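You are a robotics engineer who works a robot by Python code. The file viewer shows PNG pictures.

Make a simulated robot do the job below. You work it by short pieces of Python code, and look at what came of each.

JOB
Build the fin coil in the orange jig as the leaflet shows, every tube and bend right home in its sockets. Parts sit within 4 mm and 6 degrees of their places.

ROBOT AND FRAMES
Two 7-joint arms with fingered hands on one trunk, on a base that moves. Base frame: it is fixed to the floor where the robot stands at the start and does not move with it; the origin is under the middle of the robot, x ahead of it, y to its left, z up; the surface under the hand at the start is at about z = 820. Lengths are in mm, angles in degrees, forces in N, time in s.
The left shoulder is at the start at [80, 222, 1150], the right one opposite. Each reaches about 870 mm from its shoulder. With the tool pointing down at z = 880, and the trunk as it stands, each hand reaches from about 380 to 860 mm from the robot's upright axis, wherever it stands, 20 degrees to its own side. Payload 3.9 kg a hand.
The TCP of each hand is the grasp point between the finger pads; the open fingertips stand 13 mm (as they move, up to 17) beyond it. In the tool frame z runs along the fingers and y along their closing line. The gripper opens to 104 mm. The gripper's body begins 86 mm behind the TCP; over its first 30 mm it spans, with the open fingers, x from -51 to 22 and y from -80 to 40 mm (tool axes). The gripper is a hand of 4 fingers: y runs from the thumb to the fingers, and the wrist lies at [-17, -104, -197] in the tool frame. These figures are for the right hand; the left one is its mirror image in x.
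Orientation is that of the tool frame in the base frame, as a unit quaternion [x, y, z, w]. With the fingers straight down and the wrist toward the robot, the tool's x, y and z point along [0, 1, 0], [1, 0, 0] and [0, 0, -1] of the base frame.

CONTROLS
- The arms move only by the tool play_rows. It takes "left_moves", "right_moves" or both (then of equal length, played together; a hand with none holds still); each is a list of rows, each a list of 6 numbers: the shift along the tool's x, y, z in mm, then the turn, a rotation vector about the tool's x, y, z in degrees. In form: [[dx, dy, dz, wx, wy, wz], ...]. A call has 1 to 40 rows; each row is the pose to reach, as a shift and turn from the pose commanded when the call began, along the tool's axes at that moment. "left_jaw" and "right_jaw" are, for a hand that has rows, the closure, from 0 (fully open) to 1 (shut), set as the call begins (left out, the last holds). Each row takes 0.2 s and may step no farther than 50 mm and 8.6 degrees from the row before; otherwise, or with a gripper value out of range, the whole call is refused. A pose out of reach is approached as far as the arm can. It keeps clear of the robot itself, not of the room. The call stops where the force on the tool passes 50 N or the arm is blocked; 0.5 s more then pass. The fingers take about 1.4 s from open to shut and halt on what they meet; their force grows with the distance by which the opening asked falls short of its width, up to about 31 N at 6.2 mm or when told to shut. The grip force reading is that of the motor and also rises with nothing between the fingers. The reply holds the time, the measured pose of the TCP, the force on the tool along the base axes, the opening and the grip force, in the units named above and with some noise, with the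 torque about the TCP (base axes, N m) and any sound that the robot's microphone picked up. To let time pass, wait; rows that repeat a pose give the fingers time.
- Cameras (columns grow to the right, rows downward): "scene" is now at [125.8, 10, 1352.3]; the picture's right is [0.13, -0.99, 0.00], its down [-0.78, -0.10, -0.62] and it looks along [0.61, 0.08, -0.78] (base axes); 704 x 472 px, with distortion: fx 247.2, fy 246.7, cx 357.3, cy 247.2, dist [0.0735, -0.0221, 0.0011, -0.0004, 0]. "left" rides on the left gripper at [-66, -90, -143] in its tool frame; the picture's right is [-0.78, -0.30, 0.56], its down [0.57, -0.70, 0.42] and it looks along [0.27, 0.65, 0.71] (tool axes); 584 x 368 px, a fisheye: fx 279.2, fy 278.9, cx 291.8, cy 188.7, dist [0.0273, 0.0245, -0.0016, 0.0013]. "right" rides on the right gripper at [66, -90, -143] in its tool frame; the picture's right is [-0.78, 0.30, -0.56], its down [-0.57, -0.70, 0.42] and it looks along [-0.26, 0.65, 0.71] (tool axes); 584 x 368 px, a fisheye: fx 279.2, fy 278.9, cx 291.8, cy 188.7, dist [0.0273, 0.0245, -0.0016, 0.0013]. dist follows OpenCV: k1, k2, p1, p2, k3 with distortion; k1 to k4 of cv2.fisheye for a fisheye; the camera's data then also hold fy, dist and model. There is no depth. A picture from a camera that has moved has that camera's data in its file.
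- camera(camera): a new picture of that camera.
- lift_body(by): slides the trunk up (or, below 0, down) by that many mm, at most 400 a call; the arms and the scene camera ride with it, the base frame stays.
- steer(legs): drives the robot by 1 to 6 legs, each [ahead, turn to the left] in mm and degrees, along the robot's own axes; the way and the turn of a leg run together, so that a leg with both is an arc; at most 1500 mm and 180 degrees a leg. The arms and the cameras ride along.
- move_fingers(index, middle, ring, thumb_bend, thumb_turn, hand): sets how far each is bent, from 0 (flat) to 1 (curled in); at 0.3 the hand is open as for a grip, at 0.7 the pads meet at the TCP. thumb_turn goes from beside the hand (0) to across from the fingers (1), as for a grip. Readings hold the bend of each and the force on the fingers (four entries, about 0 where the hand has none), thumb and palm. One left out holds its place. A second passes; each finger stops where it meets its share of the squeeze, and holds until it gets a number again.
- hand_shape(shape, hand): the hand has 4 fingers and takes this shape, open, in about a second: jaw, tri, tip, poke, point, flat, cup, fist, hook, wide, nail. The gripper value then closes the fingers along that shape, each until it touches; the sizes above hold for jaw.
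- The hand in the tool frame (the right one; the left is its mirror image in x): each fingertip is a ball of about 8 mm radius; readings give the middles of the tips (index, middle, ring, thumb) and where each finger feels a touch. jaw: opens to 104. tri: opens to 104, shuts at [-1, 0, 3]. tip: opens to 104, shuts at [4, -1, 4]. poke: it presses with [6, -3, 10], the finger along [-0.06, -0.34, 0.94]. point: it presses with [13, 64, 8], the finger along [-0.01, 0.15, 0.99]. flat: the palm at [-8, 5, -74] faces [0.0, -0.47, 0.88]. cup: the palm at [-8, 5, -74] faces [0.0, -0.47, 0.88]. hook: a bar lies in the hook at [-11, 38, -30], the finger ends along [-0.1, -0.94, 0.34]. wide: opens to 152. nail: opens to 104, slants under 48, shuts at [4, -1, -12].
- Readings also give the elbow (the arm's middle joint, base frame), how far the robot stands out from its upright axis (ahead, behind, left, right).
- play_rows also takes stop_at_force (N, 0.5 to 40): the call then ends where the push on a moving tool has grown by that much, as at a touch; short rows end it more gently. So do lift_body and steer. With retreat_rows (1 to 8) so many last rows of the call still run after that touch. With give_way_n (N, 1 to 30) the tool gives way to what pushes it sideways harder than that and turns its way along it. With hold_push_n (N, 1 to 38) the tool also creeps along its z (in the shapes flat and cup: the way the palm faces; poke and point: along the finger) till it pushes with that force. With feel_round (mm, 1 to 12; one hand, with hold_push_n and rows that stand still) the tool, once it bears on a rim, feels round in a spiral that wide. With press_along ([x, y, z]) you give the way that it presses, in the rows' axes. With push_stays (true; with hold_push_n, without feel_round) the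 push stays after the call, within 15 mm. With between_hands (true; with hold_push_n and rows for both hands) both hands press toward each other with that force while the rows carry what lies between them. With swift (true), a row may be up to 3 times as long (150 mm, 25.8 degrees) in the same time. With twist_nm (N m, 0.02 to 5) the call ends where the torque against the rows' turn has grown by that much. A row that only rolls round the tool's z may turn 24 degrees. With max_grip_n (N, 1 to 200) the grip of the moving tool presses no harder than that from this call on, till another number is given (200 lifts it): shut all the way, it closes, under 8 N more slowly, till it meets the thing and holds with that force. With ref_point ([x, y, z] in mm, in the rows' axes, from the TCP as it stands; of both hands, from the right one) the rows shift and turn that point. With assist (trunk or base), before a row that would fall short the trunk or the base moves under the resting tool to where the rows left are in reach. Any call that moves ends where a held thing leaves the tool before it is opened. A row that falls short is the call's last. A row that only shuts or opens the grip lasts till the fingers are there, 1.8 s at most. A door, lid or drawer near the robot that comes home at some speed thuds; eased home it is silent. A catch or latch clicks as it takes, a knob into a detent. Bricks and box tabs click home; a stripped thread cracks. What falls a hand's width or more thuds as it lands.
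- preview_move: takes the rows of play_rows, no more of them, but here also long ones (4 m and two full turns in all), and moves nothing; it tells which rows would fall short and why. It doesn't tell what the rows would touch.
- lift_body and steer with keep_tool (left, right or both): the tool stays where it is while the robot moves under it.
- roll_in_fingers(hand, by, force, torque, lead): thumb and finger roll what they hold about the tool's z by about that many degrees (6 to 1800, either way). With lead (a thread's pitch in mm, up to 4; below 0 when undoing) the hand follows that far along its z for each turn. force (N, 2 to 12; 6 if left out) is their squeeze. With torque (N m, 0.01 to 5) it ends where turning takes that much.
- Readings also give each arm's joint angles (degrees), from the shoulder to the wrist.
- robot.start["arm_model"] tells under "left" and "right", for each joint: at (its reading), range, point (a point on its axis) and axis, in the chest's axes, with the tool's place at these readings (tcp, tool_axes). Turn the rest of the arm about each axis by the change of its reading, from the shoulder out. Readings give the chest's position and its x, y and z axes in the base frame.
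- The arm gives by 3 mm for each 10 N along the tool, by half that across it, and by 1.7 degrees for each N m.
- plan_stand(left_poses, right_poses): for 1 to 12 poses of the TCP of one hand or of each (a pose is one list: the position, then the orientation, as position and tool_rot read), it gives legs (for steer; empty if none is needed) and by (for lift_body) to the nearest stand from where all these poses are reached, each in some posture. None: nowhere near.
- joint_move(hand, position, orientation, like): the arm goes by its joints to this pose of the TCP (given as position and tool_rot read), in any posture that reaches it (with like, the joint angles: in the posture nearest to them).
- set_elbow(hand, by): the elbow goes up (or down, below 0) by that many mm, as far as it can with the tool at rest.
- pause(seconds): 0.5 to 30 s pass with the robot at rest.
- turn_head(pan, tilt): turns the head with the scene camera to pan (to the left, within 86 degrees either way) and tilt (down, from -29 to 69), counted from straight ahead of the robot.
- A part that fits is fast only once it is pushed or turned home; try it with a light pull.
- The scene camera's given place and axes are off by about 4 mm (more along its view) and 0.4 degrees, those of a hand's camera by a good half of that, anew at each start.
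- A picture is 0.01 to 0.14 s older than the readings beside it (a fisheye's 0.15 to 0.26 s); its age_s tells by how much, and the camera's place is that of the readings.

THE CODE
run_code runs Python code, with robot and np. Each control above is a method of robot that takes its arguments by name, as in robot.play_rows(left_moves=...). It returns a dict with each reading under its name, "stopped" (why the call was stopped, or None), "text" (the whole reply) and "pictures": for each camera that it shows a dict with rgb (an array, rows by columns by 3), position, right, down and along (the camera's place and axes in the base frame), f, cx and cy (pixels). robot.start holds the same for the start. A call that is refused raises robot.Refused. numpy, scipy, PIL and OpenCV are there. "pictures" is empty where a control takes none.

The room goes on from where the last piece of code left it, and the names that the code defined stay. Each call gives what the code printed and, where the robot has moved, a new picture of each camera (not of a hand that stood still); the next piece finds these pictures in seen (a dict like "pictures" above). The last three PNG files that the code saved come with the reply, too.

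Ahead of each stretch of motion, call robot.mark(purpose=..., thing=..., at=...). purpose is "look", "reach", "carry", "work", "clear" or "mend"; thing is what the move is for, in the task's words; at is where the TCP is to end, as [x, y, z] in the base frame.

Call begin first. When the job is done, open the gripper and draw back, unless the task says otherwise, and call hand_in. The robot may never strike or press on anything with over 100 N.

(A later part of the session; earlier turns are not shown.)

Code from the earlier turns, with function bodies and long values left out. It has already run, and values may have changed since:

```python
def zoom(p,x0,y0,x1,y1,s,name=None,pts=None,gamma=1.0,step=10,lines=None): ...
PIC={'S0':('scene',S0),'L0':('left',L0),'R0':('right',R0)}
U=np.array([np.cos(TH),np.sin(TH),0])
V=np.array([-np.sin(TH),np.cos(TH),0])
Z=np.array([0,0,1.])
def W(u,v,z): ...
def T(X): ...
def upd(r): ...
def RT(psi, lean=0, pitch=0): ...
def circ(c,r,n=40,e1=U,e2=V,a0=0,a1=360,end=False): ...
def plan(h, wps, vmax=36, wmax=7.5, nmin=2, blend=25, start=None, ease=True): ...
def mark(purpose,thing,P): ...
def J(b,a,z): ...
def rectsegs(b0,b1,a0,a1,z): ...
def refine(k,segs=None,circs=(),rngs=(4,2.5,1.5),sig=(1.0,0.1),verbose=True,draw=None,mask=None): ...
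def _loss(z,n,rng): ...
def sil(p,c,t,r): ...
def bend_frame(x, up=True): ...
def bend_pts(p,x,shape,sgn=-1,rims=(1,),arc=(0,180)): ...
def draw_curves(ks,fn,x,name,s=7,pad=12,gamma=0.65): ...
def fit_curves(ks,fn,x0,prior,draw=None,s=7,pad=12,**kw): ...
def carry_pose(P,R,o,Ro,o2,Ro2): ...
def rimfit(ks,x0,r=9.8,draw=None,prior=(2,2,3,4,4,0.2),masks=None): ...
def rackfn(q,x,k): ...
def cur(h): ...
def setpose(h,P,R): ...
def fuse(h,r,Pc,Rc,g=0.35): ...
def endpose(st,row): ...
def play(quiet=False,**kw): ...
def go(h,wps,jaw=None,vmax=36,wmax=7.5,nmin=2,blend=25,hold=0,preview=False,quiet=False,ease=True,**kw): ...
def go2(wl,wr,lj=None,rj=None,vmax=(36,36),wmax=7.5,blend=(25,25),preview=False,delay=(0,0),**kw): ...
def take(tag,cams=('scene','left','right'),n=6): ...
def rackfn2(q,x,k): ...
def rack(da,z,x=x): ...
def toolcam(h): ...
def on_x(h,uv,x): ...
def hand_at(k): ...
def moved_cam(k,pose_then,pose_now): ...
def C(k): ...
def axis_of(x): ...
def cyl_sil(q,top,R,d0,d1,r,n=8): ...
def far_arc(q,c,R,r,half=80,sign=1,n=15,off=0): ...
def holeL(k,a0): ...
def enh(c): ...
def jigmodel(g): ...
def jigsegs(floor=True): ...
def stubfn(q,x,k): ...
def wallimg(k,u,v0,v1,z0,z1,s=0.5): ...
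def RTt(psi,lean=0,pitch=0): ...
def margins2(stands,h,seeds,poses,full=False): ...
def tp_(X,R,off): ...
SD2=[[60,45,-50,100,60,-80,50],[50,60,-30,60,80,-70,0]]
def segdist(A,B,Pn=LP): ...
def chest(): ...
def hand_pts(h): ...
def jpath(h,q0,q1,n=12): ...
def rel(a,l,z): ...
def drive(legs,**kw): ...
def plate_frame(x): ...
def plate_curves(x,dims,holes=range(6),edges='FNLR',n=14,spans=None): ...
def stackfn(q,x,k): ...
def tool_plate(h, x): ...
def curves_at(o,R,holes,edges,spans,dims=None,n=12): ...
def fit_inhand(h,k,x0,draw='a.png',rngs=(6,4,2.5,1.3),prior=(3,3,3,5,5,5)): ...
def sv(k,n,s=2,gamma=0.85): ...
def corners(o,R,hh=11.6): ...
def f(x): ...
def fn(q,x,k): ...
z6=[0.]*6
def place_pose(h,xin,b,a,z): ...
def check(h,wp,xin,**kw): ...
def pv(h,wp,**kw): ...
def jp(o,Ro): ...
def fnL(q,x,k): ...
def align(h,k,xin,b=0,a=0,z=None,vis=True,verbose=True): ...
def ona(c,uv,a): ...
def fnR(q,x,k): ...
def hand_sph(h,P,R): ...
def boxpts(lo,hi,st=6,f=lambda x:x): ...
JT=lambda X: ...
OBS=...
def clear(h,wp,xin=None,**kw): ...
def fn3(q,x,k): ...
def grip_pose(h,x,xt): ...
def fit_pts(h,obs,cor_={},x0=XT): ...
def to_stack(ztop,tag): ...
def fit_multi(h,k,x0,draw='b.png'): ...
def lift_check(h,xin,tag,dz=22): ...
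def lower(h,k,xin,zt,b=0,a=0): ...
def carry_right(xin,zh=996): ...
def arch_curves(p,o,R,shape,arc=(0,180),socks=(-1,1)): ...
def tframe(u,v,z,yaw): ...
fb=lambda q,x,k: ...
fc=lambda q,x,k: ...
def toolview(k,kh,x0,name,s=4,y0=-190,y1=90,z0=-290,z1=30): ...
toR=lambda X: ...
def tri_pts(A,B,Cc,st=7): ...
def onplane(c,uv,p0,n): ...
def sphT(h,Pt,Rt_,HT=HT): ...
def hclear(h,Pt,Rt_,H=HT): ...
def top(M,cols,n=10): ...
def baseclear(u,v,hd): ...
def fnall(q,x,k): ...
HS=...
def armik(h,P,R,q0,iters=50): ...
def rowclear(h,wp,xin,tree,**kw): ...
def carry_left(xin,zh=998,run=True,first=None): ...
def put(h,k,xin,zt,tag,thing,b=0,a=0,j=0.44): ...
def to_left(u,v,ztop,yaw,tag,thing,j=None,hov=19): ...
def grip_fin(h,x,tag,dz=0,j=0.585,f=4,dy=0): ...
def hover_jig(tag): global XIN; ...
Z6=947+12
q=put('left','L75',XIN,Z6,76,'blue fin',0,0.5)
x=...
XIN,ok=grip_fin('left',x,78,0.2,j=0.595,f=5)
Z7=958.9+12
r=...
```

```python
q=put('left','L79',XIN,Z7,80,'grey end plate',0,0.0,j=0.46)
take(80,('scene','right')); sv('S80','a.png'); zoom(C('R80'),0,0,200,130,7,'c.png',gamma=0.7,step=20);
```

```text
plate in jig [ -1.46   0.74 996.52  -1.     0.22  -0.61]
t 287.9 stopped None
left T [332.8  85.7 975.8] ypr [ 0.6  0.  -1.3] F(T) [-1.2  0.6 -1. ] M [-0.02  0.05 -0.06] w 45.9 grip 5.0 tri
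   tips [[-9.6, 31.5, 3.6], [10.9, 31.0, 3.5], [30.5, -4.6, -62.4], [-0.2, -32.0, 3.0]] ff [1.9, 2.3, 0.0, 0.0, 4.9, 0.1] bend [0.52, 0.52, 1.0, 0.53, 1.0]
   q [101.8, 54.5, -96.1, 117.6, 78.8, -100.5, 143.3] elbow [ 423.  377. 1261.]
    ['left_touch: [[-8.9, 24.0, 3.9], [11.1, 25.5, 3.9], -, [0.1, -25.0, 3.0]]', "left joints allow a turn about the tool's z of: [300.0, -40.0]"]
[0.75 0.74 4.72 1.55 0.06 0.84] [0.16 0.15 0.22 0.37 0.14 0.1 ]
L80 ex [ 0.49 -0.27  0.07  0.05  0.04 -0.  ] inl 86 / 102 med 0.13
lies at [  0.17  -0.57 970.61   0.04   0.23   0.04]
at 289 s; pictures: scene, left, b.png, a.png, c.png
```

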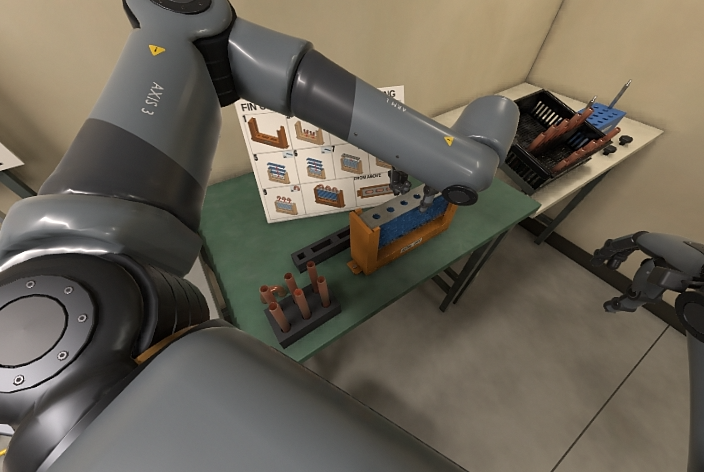

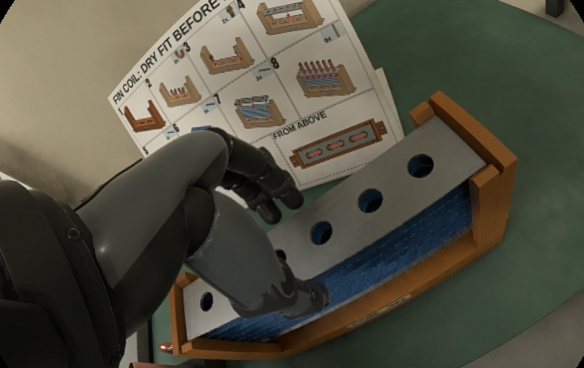

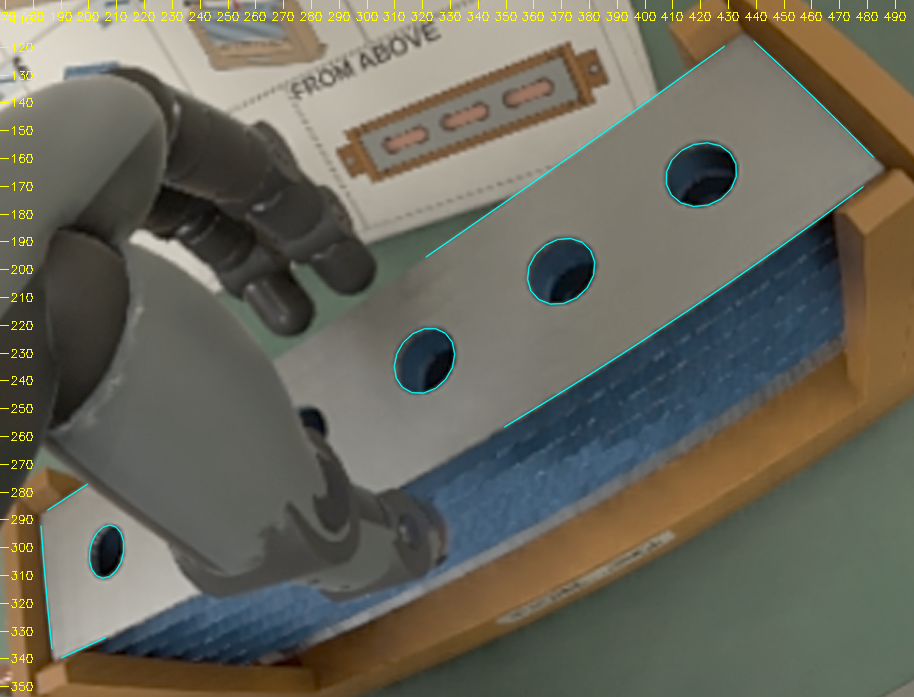

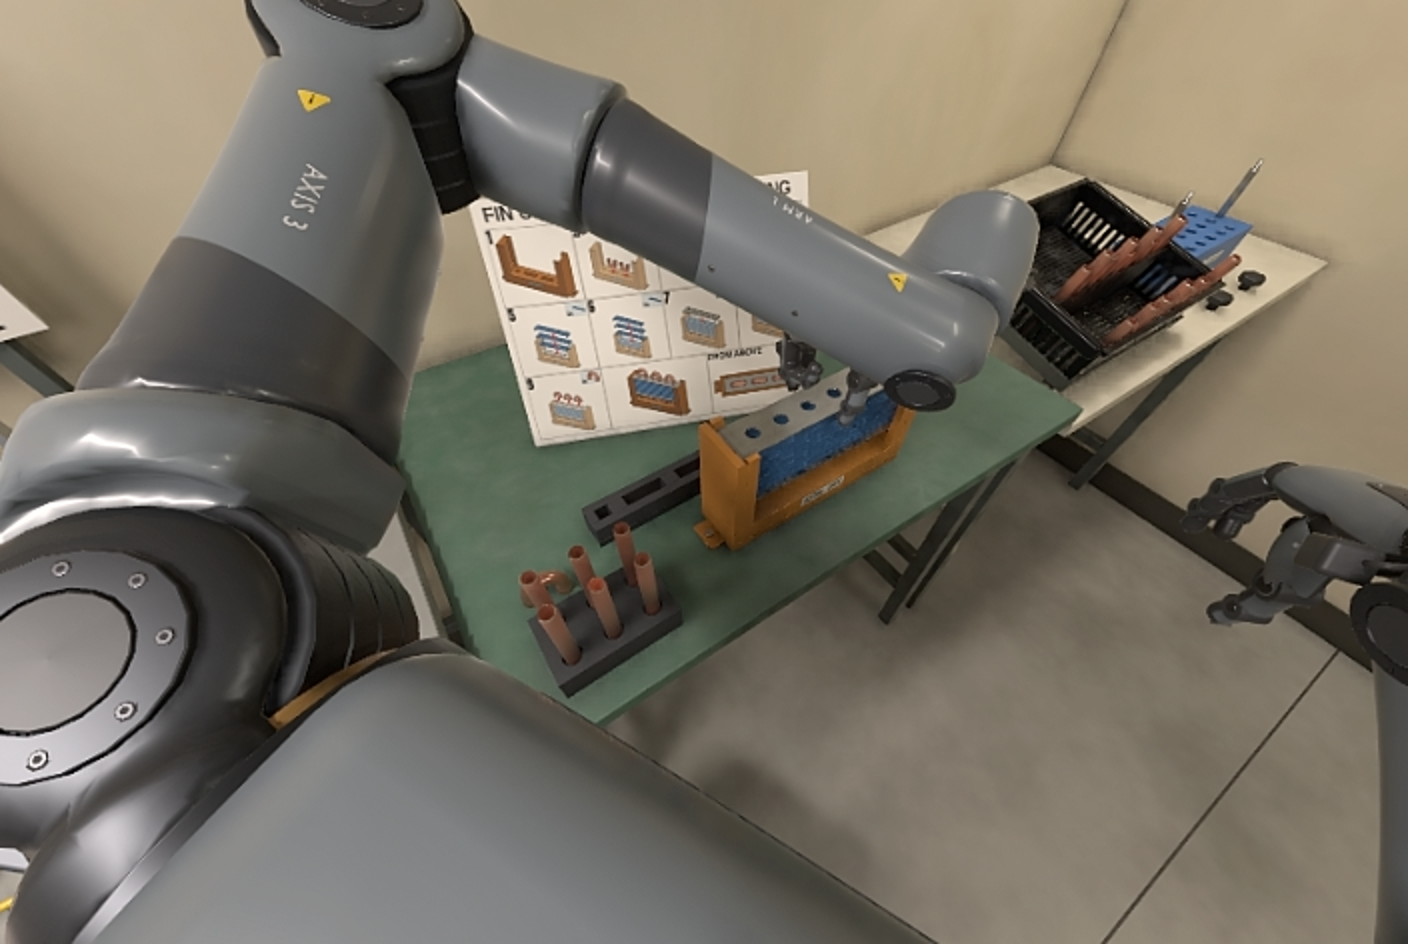

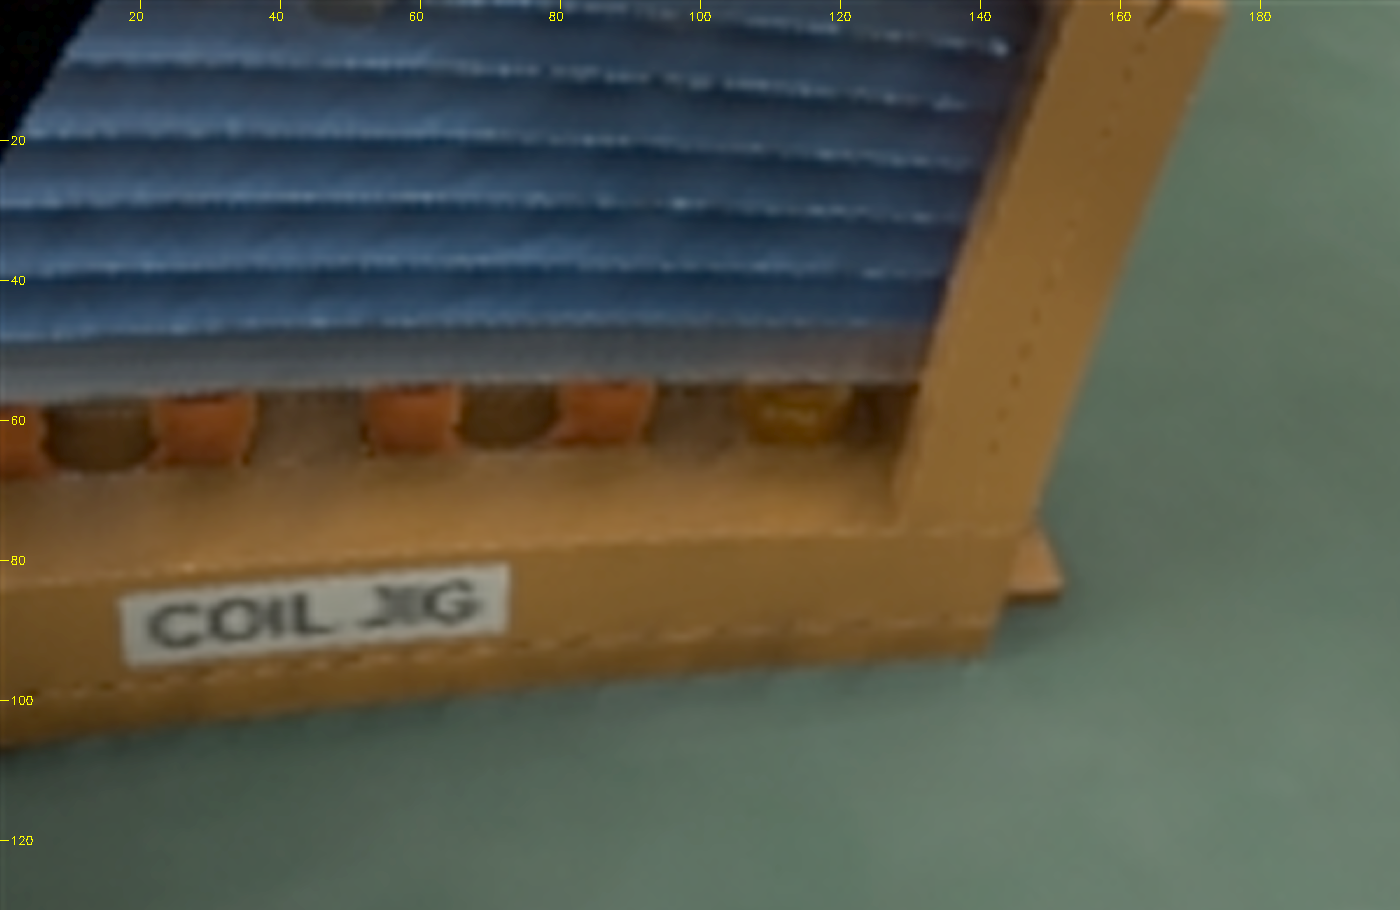

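```python
refine('S64',segs=jigsegs(False)); refine('L62',segs=jigsegs(False))
TU=[(312.5,441),(312.5,396),(312.5,351),(273,441),(273,395),(273,350)]
def ftube(q,x,k):
    o=W(x[0],x[1],x[2]); ax=Z+np.radians(x[4])*U+np.radians(x[5])*V; ax/=np.linalg.norm(ax)
    cc=o-np.linspace(6,75,10)[:,None]*ax
    d=o-q['position']; a0=np.degrees(np.arctan2(d@V,d@U)); aa=np.radians(a0+np.linspace(-80,80,9))
    return list(sil(q,cc,np.tile(ax,(10,1)),x[3]))+[o+x[3]*(np.cos(aa)[:,None]*U+np.sin(aa)[:,None]*V)]
XTU=[]
for i,(u,v) in enumerate(TU):
    ks=['S64','S62']+(['L62'] if i not in(0,1) else [])
    x,sd=fit_curves(ks,ftube,[u,v,955,7.7,0,0],[3,3,3,1,2,2],rngs=(3,2,1.3),draw={2:'a.png',4:'b.png'}.get(i),s=5); print(i,x.round(2),sd.round(2)); XTU.append(x)
zoom(C('L62'),280,245,410,335,11,'c.png',gamma=0.7);
```

```text
S64 ex [-0.24  0.99 -0.43 -0.06  0.03  0.02] inl 51 / 55 med 0.16
L62 ex [ 0.89 -0.47  0.26  0.03  0.01  0.01] inl 25 / 40 med 0.23
0 [312.29 439.59 954.9    7.84   1.88   0.22] [0.56 0.55 0.77 0.28 0.97 0.82]
1 [312.19 394.7  955.25   7.75  -0.56   0.46] [0.67 0.75 0.92 0.26 0.88 1.23]
2 [313.27 349.34 955.06   7.91   0.12  -0.58] [0.47 0.49 0.92 0.22 0.73 0.76]
3 [272.21 438.4  955.22   7.94   0.22  -0.6 ] [0.4  0.47 0.8  0.18 0.6  0.57]
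4 [272.31 393.97 956.43   8.04   0.13  -0.27] [0.38 0.37 0.74 0.16 0.5  0.51]
5 [272.83 348.85 954.14   8.08  -0.1   -0.48] [0.4  0.42 0.8  0.16 0.53 0.63]
at 289 s; pictures: a.png, b.png, c.png
```

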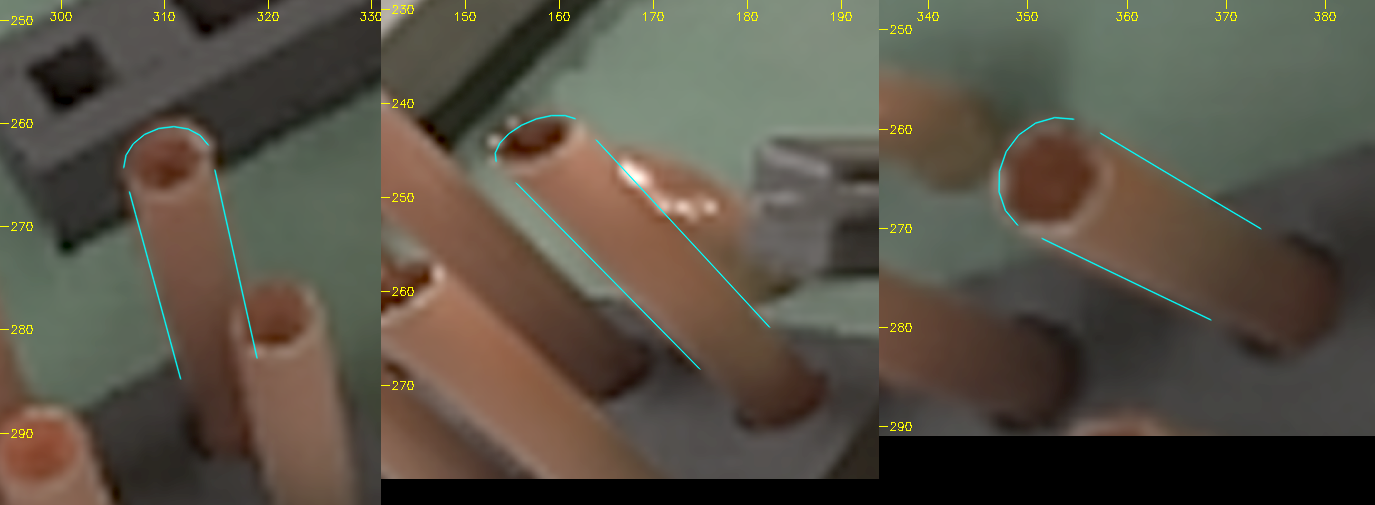

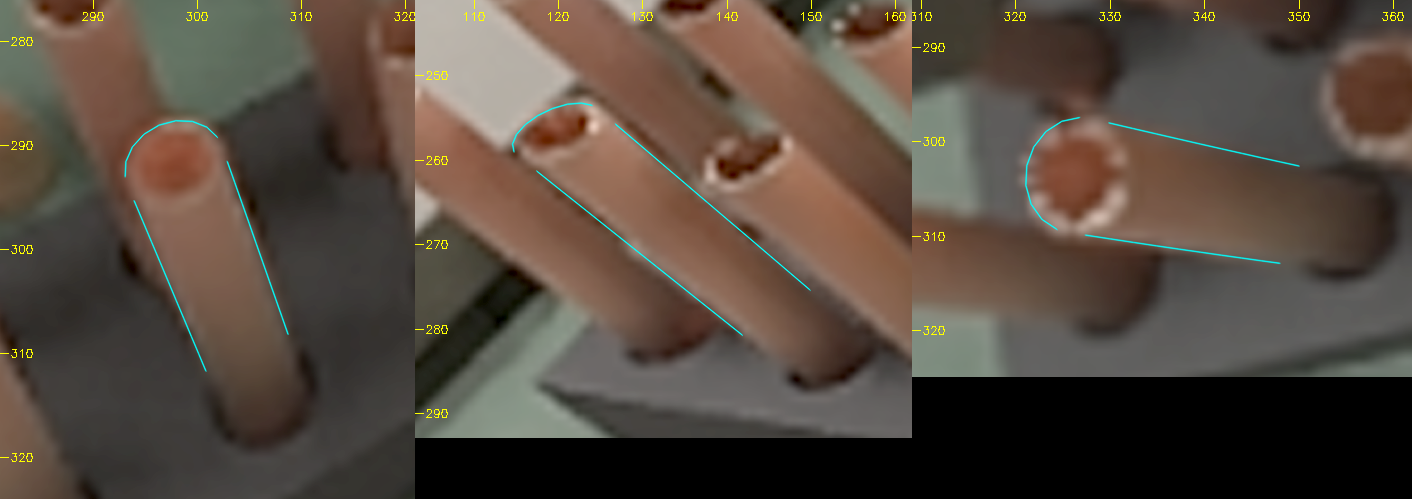

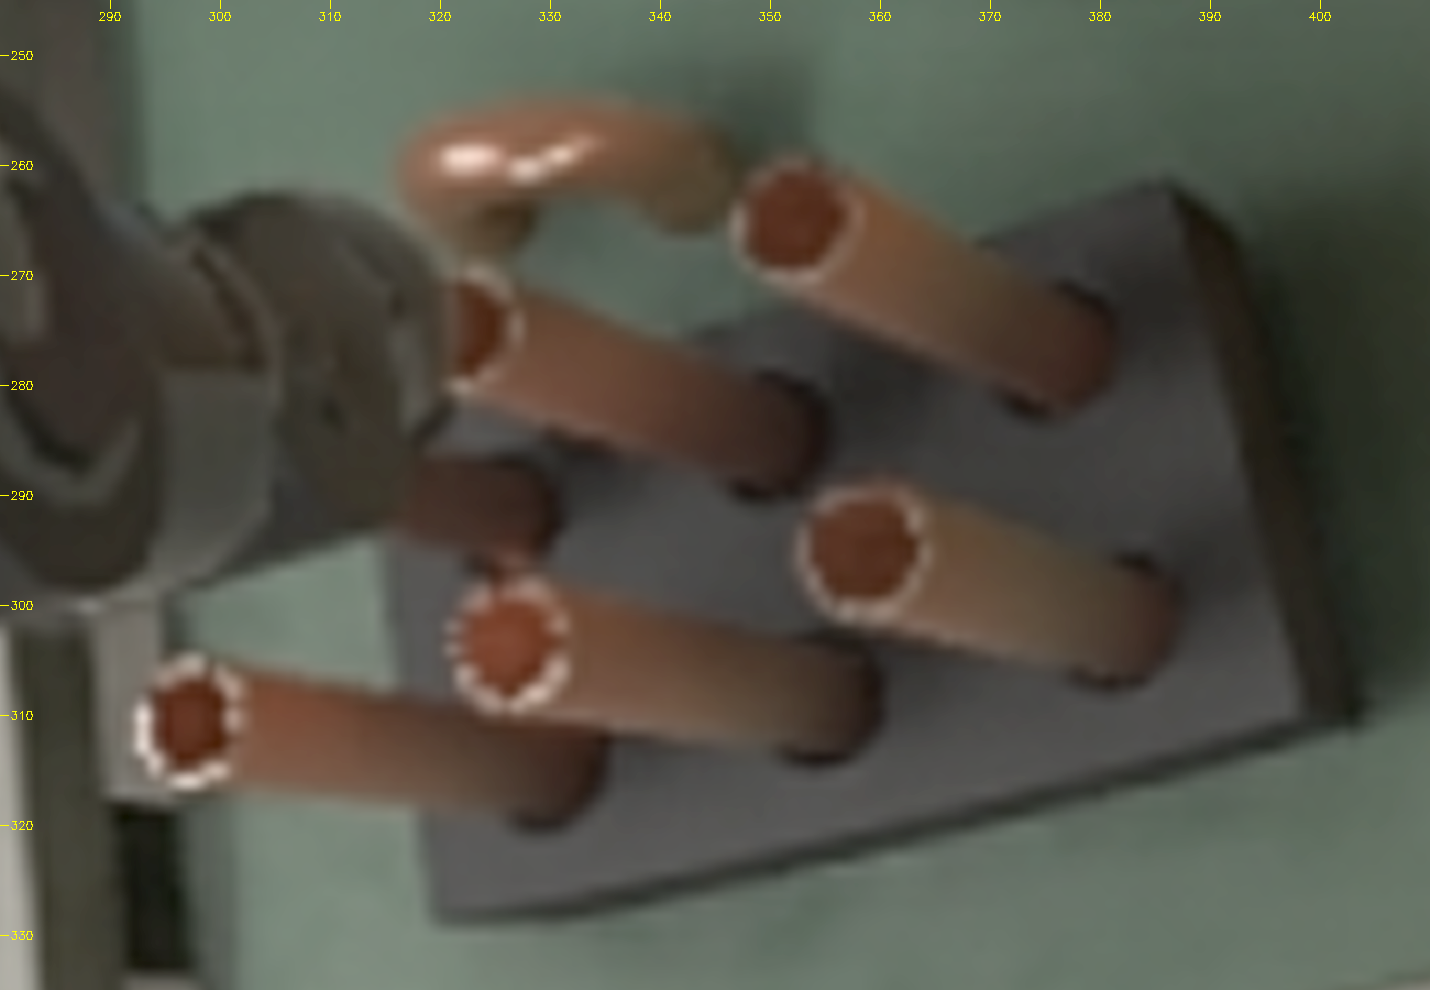

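```python
zoom(C('R39'),240,10,320,105,10,'a.png',gamma=0.8); zoom(C('L69'),215,45,315,165,9,'b.png',gamma=0.8)
PCT=np.array([3.8,-0.2,3.4])
def tube_pose(u,v,ztop,psi,depth=6): R=RT(psi,0,-2); return W(u,v,ztop-depth)-R@PCT,R
for psi in (30,45,60,75):
    out=[]
    for (u,v,z) in ((312.5,349,955),(272.5,439,955),(272.5,439,1090),(312.5,349,1125),(334,181,1125),(334,-9,1125),(334,-9,985)):
        P,R=tube_pose(u,v,z,psi); best=max((armik('right',P,R,s_) for s_ in SD2),key=lambda t:t[2]-t[1]); out.append((int(best[2]),int(best[1])))
    P,R=tube_pose(272.5,439,955,psi); w=T(P+R@[-17,-104,-197]); m=T(P+R@[-17,-135,-235]); cam=T(P+R@[72,-97,-150]); sh=T(rel(79.6,222,1146)); print(psi,out,w.round(),np.linalg.norm(w-sh).round(),np.linalg.norm(cam-sh).round(),armik('right',P,R,SD2[0])[3][3].round())
```

```text
30 [(25, 0), (16, 0), (18, 0), (29, 0), (38, 0), (30, 0), (39, 0)] [ 187.  366. 1146.] 178.0 116.0 [ -31.  103. 1060.]
45 [(30, 0), (20, 0), (22, 0), (35, 0), (34, 0), (18, 0), (30, 0)] [ 209.  346. 1146.] 198.0 143.0 [ -31.  100. 1065.]
60 [(36, 0), (25, 0), (28, 0), (37, 0), (28, 0), (9, 28), (17, 12)] [ 235.  333. 1146.] 214.0 168.0 [ -23.  103. 1074.]
75 [(32, 0), (30, 0), (30, 0), (31, 0), (21, 0), (2, 53), (11, 36)] [ 264.  327. 1146.] 227.0 192.0 [  -9.  111. 1083.]
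at 289 s; pictures: a.png, b.png
```

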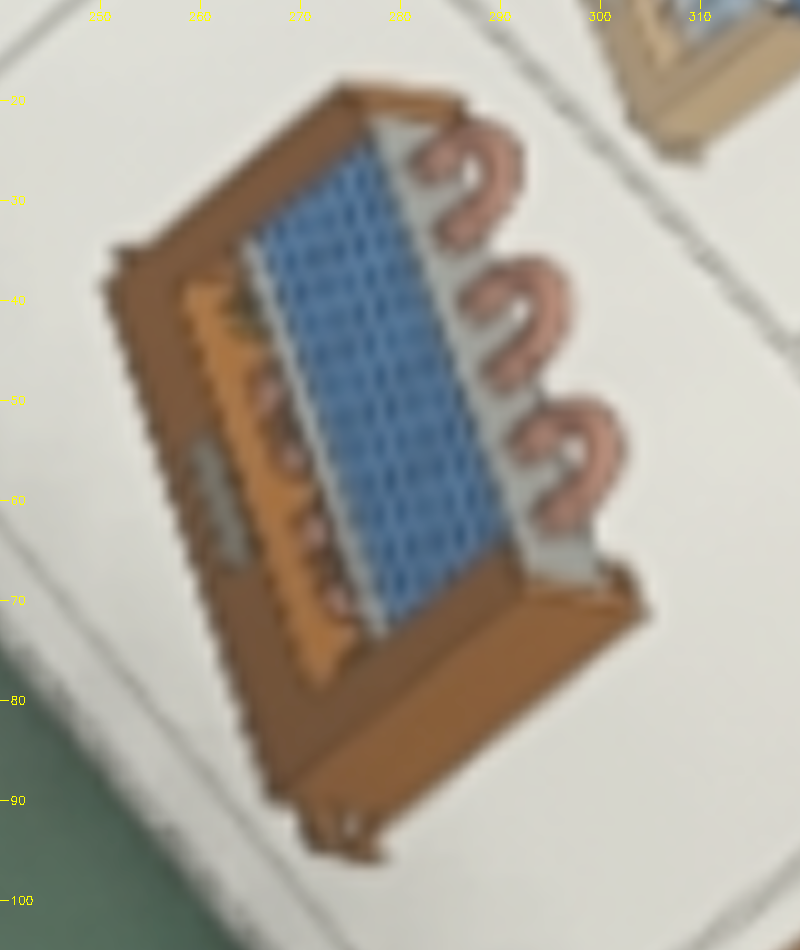

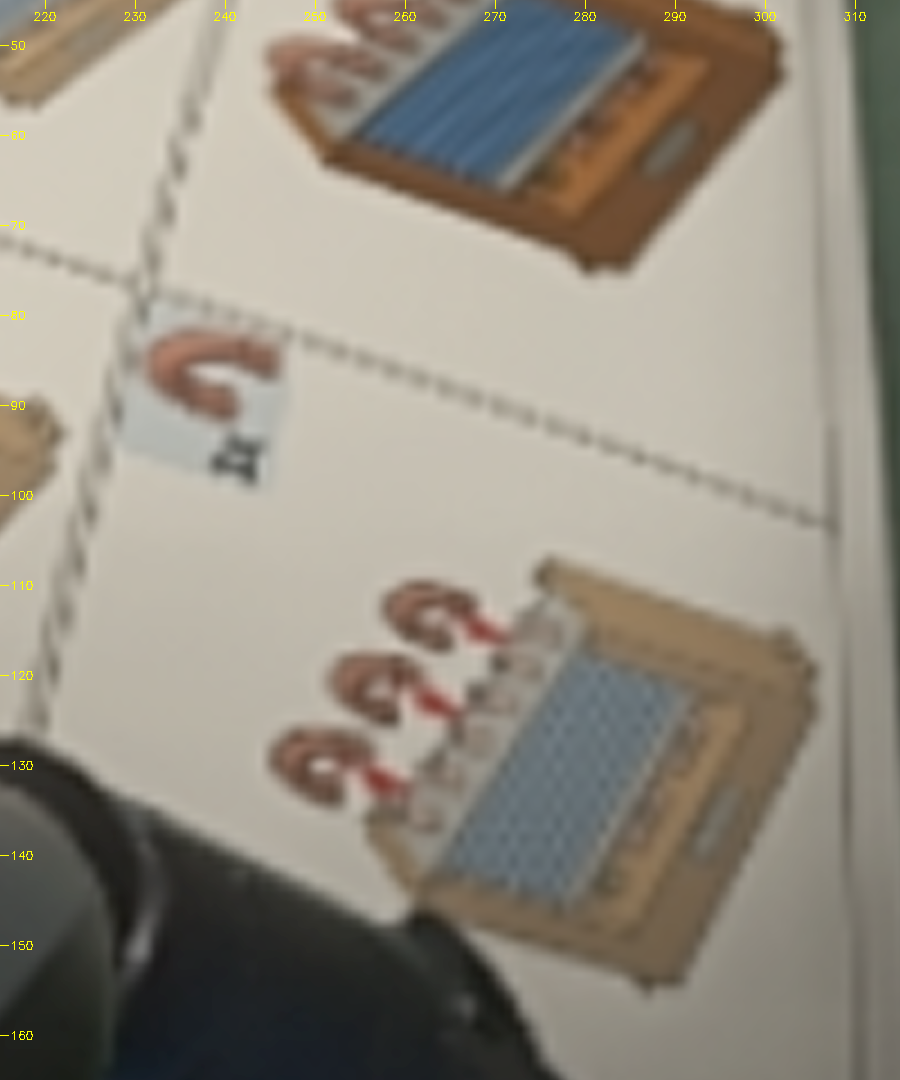

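```python
TUB={'a':(312.8,349.2),'b':(272.6,349.0),'c':(312.4,394.3),'d':(272.4,394.0),'e':(312.3,439.2),'f':(272.2,438.8)}
PH,RH=tube_pose(*TUB['a'],955+20,50)
wl=[(J(3,0,1012),RT(0,0,-0.5)),(W(435,115,1022),RT(-10,0,-1)),(W(540,275,1022),RT(-42,0,-1)),(W(590,420,1010),RT(-85,0,0))]
wr=[(W(110,110,1030),RT(-10,0,-3)),(W(255,290,1025),RT(42,0,-2)),(PH+16*Z-3*U-3*V,RH),(PH,RH)]
r=go2(wl,wr,vmax=(44,40),wmax=8.3,delay=(0,3),preview=True)
pl=plan('left',wl,44,8.3)[0]; pr=[cur('right')]*3+plan('right',wr,40,8.3)[0]; pl+= [pl[-1]]*(len(pr)-len(pl))
print([int((np.linalg.norm(hand_sph('left',*a)[0][:,None]-hand_sph('right',*b)[0],axis=2)-HS[:,3][:,None]-HS[:,3]).min()) for a,b in zip(pl,pr)])
print(rowclear('right',wr,None,OBS['post'],vmax=40,wmax=8.3))
```

```text
rows 14 19
19 right hand would fall short: row 6, 7, 8, 9 (row 6: joint 4, 6 at its end (1 is at the shoulder); short by 8.0 mm and 2.0 degrees; the last pose is in reach with the trunk moved by 50.0 mm; with assist the robot looks for a place from which the rows are in reach)
left fingertips at the last pose, as now bent (base frame): [[665.0, 214.0, 1007.0], [685.0, 209.0, 1007.0], [712.0, 248.0, 1066.0], [689.0, 283.0, 1008.0]]
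right fingertips at the last pose, as now bent (base frame): [[425.0, 278.0, 970.0], [437.0, 260.0, 970.0], [408.0, 218.0, 1027.0], [366.0, 225.0, 969.0]]
[164, 200, 242, 279, 302, 310, 322, 334, 338, 340, 343, 348, 343, 318, 288, 259, 230, 210, 207]
[250, 228, 210, 200, 193, 171, 139, 111, 87, 68, 60, 73, 74, 71, 76, 77]
at 289 s; pictures: scene
```

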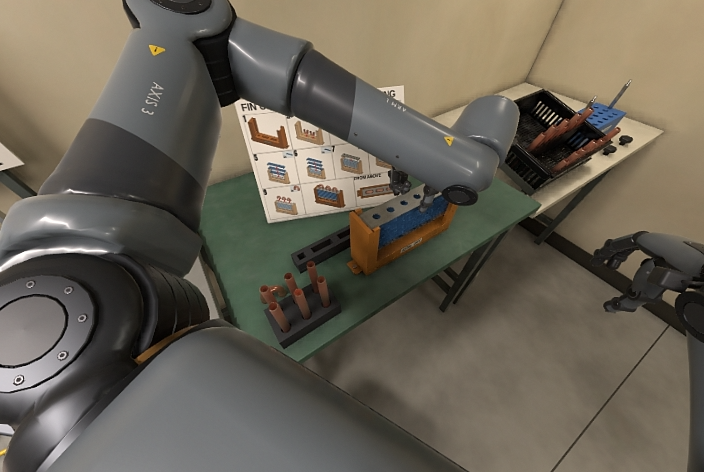

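```python
wr=[(W(175,60,1030),RT(-15,0,-3)),(W(262,285,1025),RT(42,0,-2)),(PH+16*Z-3*U-3*V,RH),(PH,RH)]
r=go2(wl,wr,vmax=(44,44),wmax=8.3,delay=(0,3),preview=True)
if 'every row' in r['text']:
    mark('reach','tube',PH-20*Z)
    upd(robot.hand_shape(shape='tip',hand='right'))
    r=go2(wl,wr,rj=0.72,vmax=(44,44),wmax=8.3,delay=(0,3))
    take(81); sv('S81','a.png'); sv('R81','b.png'); sv('L81','c.png')
```

```text
rows 14 19
19 every row is in reach
left fingertips at the last pose, as now bent (base frame): [[665.0, 214.0, 1007.0], [685.0, 209.0, 1007.0], [712.0, 248.0, 1066.0], [689.0, 283.0, 1008.0]]
right fingertips at the last pose, as now bent (base frame): [[425.0, 278.0, 970.0], [437.0, 260.0, 970.0], [408.0, 218.0, 1027.0], [366.0, 225.0, 969.0]]
rows 14 19
t 294.7 stopped None
left T [ 588.7  420.  1010.7] ypr [-84.6   0.1   0. ] F(T) [-0.3  0.4  0. ] M [0.02 0.03 0.01] w 56.2 grip 0.0 tri
   tips [[-9.7, 35.1, 3.7], [11.3, 35.9, 3.9], [29.6, -6.5, -54.2], [0.8, -36.2, 3.5]] ff [0.0, 0.0, 0.0, 0.0, 0.0, 0.0] bend [0.49, 0.49, 0.95, 0.48, 1.0]
   q [107.4, 144.6, -105.8, 122.8, 114.2, -61.7, -28.7] elbow [ 346.  774. 1192.]
right T [317.1 346.3 973. ] ypr [49.9 -0.2 -2.1] F(T) [0.6 0.1 1. ] M [-0.01  0.01  0.01] w 28.7 grip 0.0 tip
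   tips [[9.2, 20.8, 2.9], [-11.3, -3.2, -46.4], [-30.1, -7.1, -54.1], [-0.6, -24.0, 3.8]] ff [0.1, 0.1, 0.0, 0.0, 0.1, 0.0] bend [0.59, 0.93, 0.95, 0.59, 1.0]
   q [70.5, 13.2, -60.0, 111.9, 79.8, -70.0, -6.6] elbow [ -40.   91. 1064.]
    ["left joints allow a turn about the tool's z of: [160.0, -20.0]", "right joints allow a turn about the tool's z of: [100.0, -90.0]"]
at 295 s; pictures: scene, right, left, a.png, b.png, c.png
```

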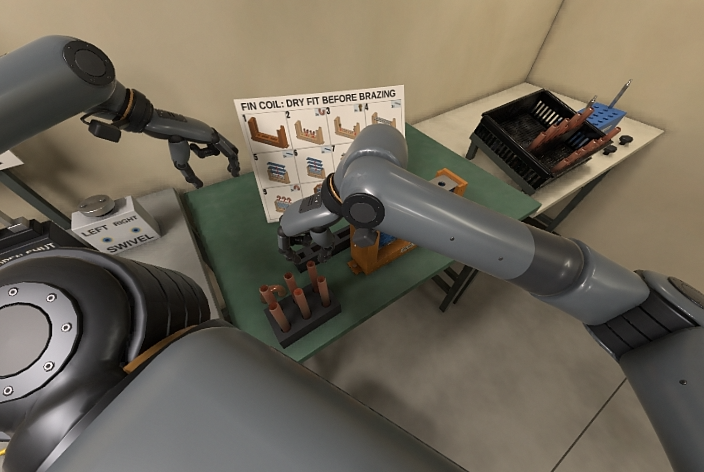

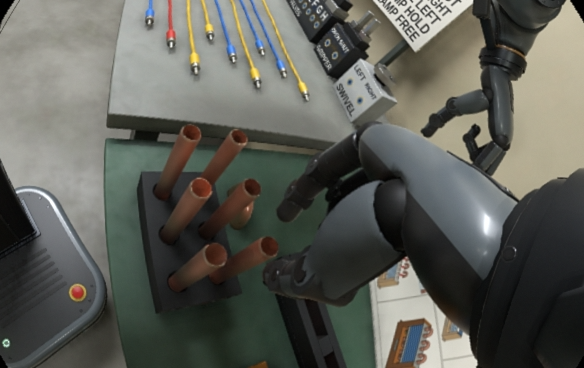

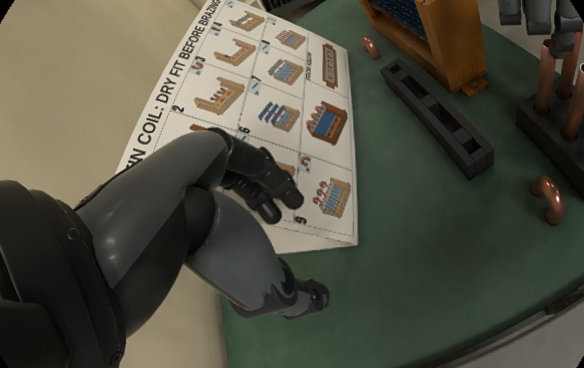

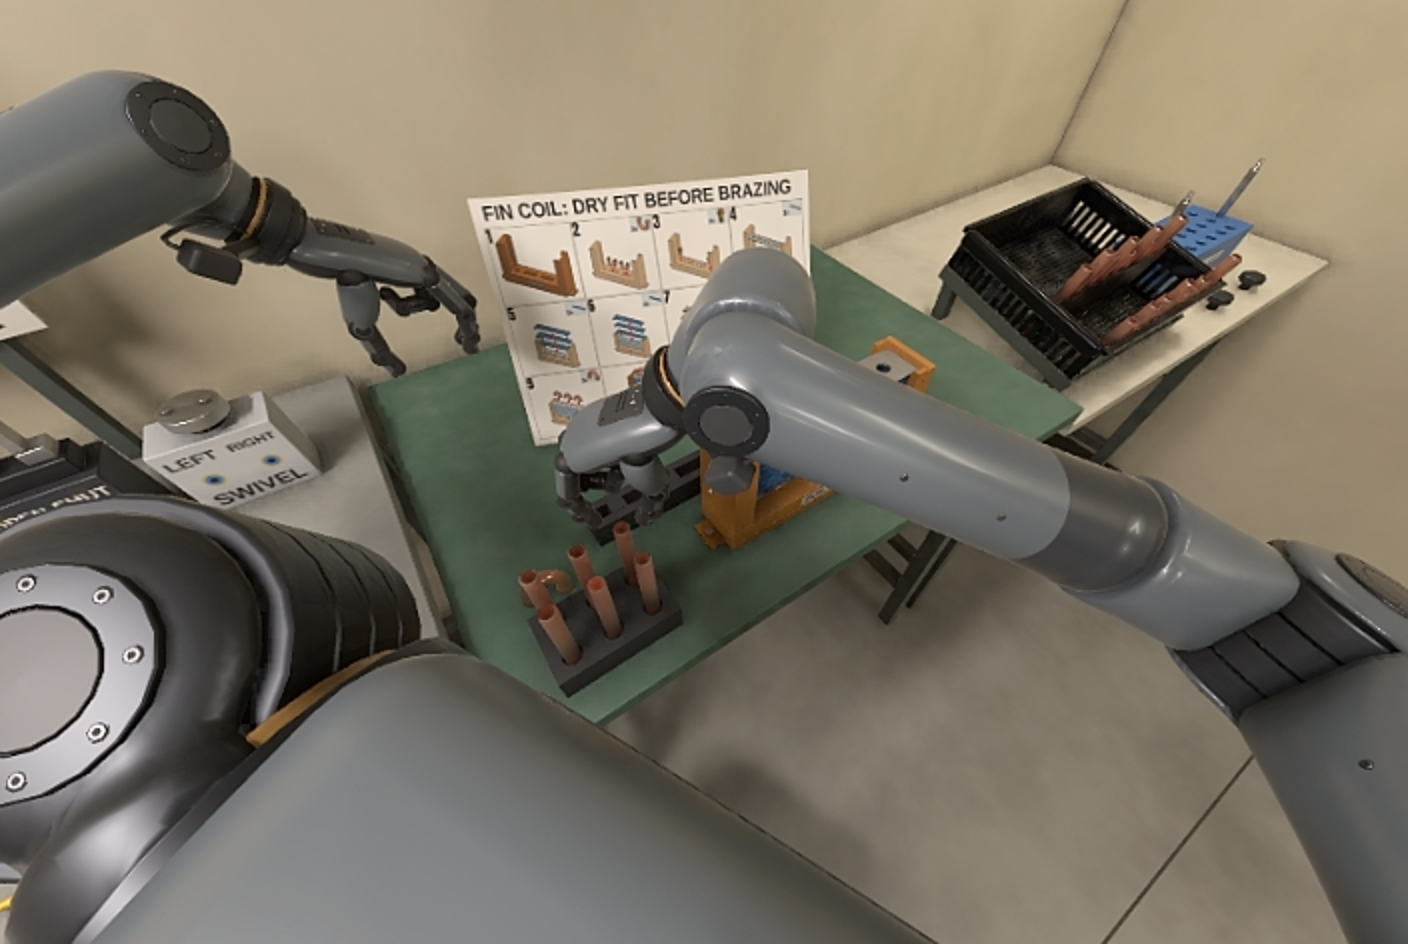

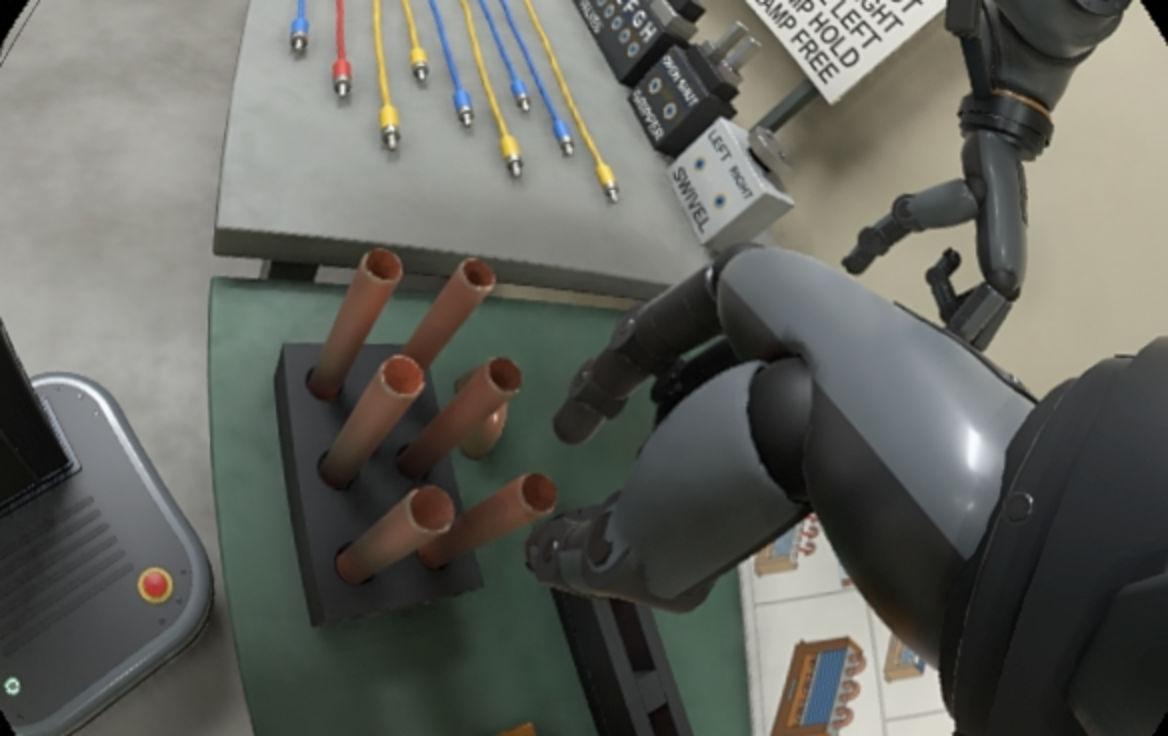

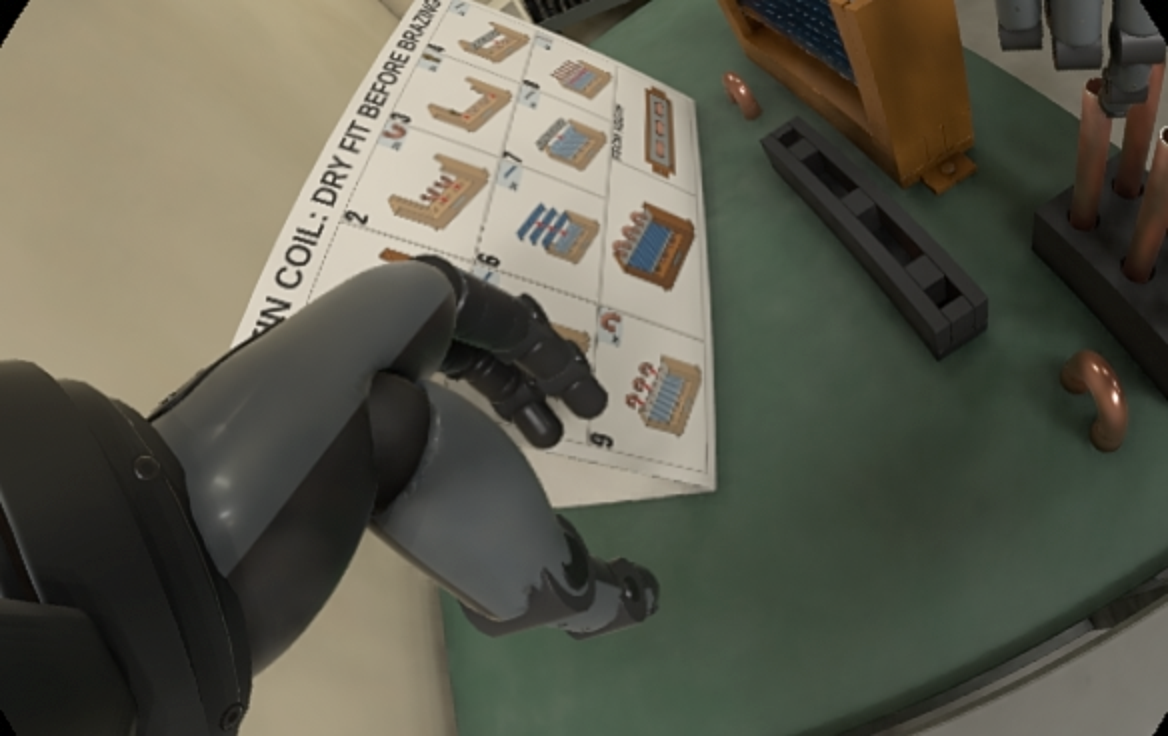

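```python
def frack(names):
    def fn(q,x,k):
        out=[]
        for n in names:
            o=W(TUB[n][0]+x[0],TUB[n][1]+x[1],955+x[2]); cc=o-np.linspace(8,50,6)[:,None]*Z
            out+=list(sil(q,cc,np.tile(Z,(6,1)),x[3])); d=o-q['position']; a0=np.degrees(np.arctan2(d@V,d@U)); out.append(circ(o,x[3],11,U,V,a0-90,a0+90,True))
        return out
    return fn
xr,sd=fit_curves(['R81'],frack('abcdef'),[0,0,0,7.9],[3,3,3,0.5],rngs=(5,3,2,1.3),draw='a.png'); print(xr.round(2),sd.round(2))
for n in 'abcdef':
    x,sd=fit_curves(['R81'],ftube,[TUB[n][0]+xr[0],TUB[n][1]+xr[1],955+xr[2],xr[3],0,0],[2,2,0.01,0.3,2,2],rngs=(2.5,1.3)); print(n,x.round(2),sd.round(2))
P,R=PIC['R81'][1]['tcp']; print(T(P),T(cur('right')[0]))
```

```text
[-0.85  0.77  1.33  7.92] [0.2  0.17 0.42 0.08]
a [311.44 350.04 956.33   7.88  -0.4    0.07] [0.44 0.33 0.01 0.15 1.83 0.66]
b [271.94 349.66 956.33   7.99   0.06  -0.06] [0.22 0.19 0.01 0.13 1.42 0.76]
c [310.89 394.72 956.33   7.9    0.02  -0.08] [0.34 0.34 0.01 0.15 1.55 1.15]
d [271.74 394.62 956.33   7.97   0.23  -0.03] [0.26 0.29 0.01 0.12 1.15 1.32]
e [311.42 440.33 956.33   7.92  -0.04  -0.26] [0.32 0.41 0.01 0.15 1.31 1.46]
f [271.56 440.15 956.33   7.83  -0.06  -0.25] [0.27 0.36 0.01 0.13 0.95 1.65]
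[317.   346.29 972.52] [316.25 346.65 972.61]
at 295 s; pictures: a.png
```

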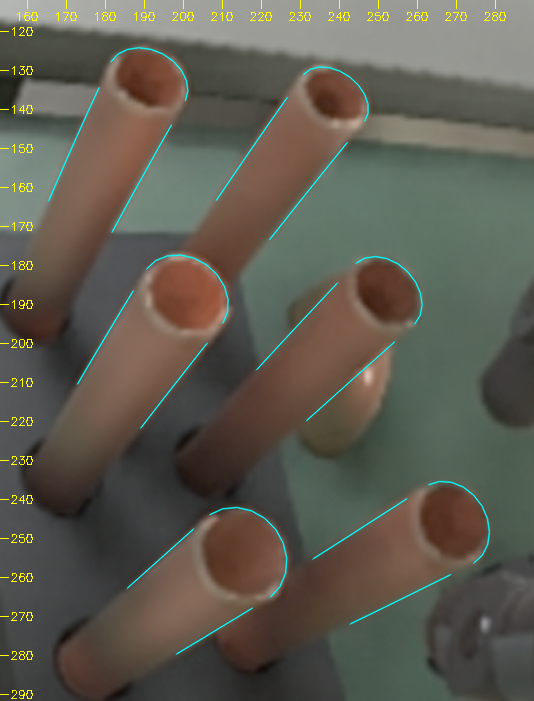

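```python
P,R=cur('right'); PG=P+1.7*R[:,0]; PG[2]=952.9
r=go('right',[(PG,R)],vmax=11,quiet=True)
r=play(right_moves=[z6]*4,right_jaw=1.0,max_grip_n=14)
take(82,('right',)); sv('R82','a.png')
```

```text
t 297.3 stopped None
right T [315.8 345.8 953. ] ypr [49.9 -0.2 -2.2] F(T) [-0.3  0.1 -0.3] M [0.07 0.01 0.01] w 8.0 grip 13.9 tip
   tips [[8.3, 10.6, 4.1], [-11.2, -3.0, -53.2], [-30.0, -6.6, -61.7], [-2.3, -13.0, 2.9]] ff [13.3, 0.0, 0.1, 0.1, 13.3, 0.0] bend [0.67, 0.98, 1.0, 0.67, 1.0]
   q [68.8, 13.3, -62.1, 111.9, 77.9, -68.5, -7.2] elbow [ -47.   92. 1057.]
    ['left_mean force: [0.12, -0.02, 0.06]', 'right_mean force: [-0.07, -0.01, -0.03]', 'right_touch: [[6.5, 6.0, 3.9], -, -, [1.6, -8.3, 2.7]]', "right joints allow a turn about the tool's z of: [110.0, -90.0]"]
at 297 s; pictures: scene, right, a.png
```

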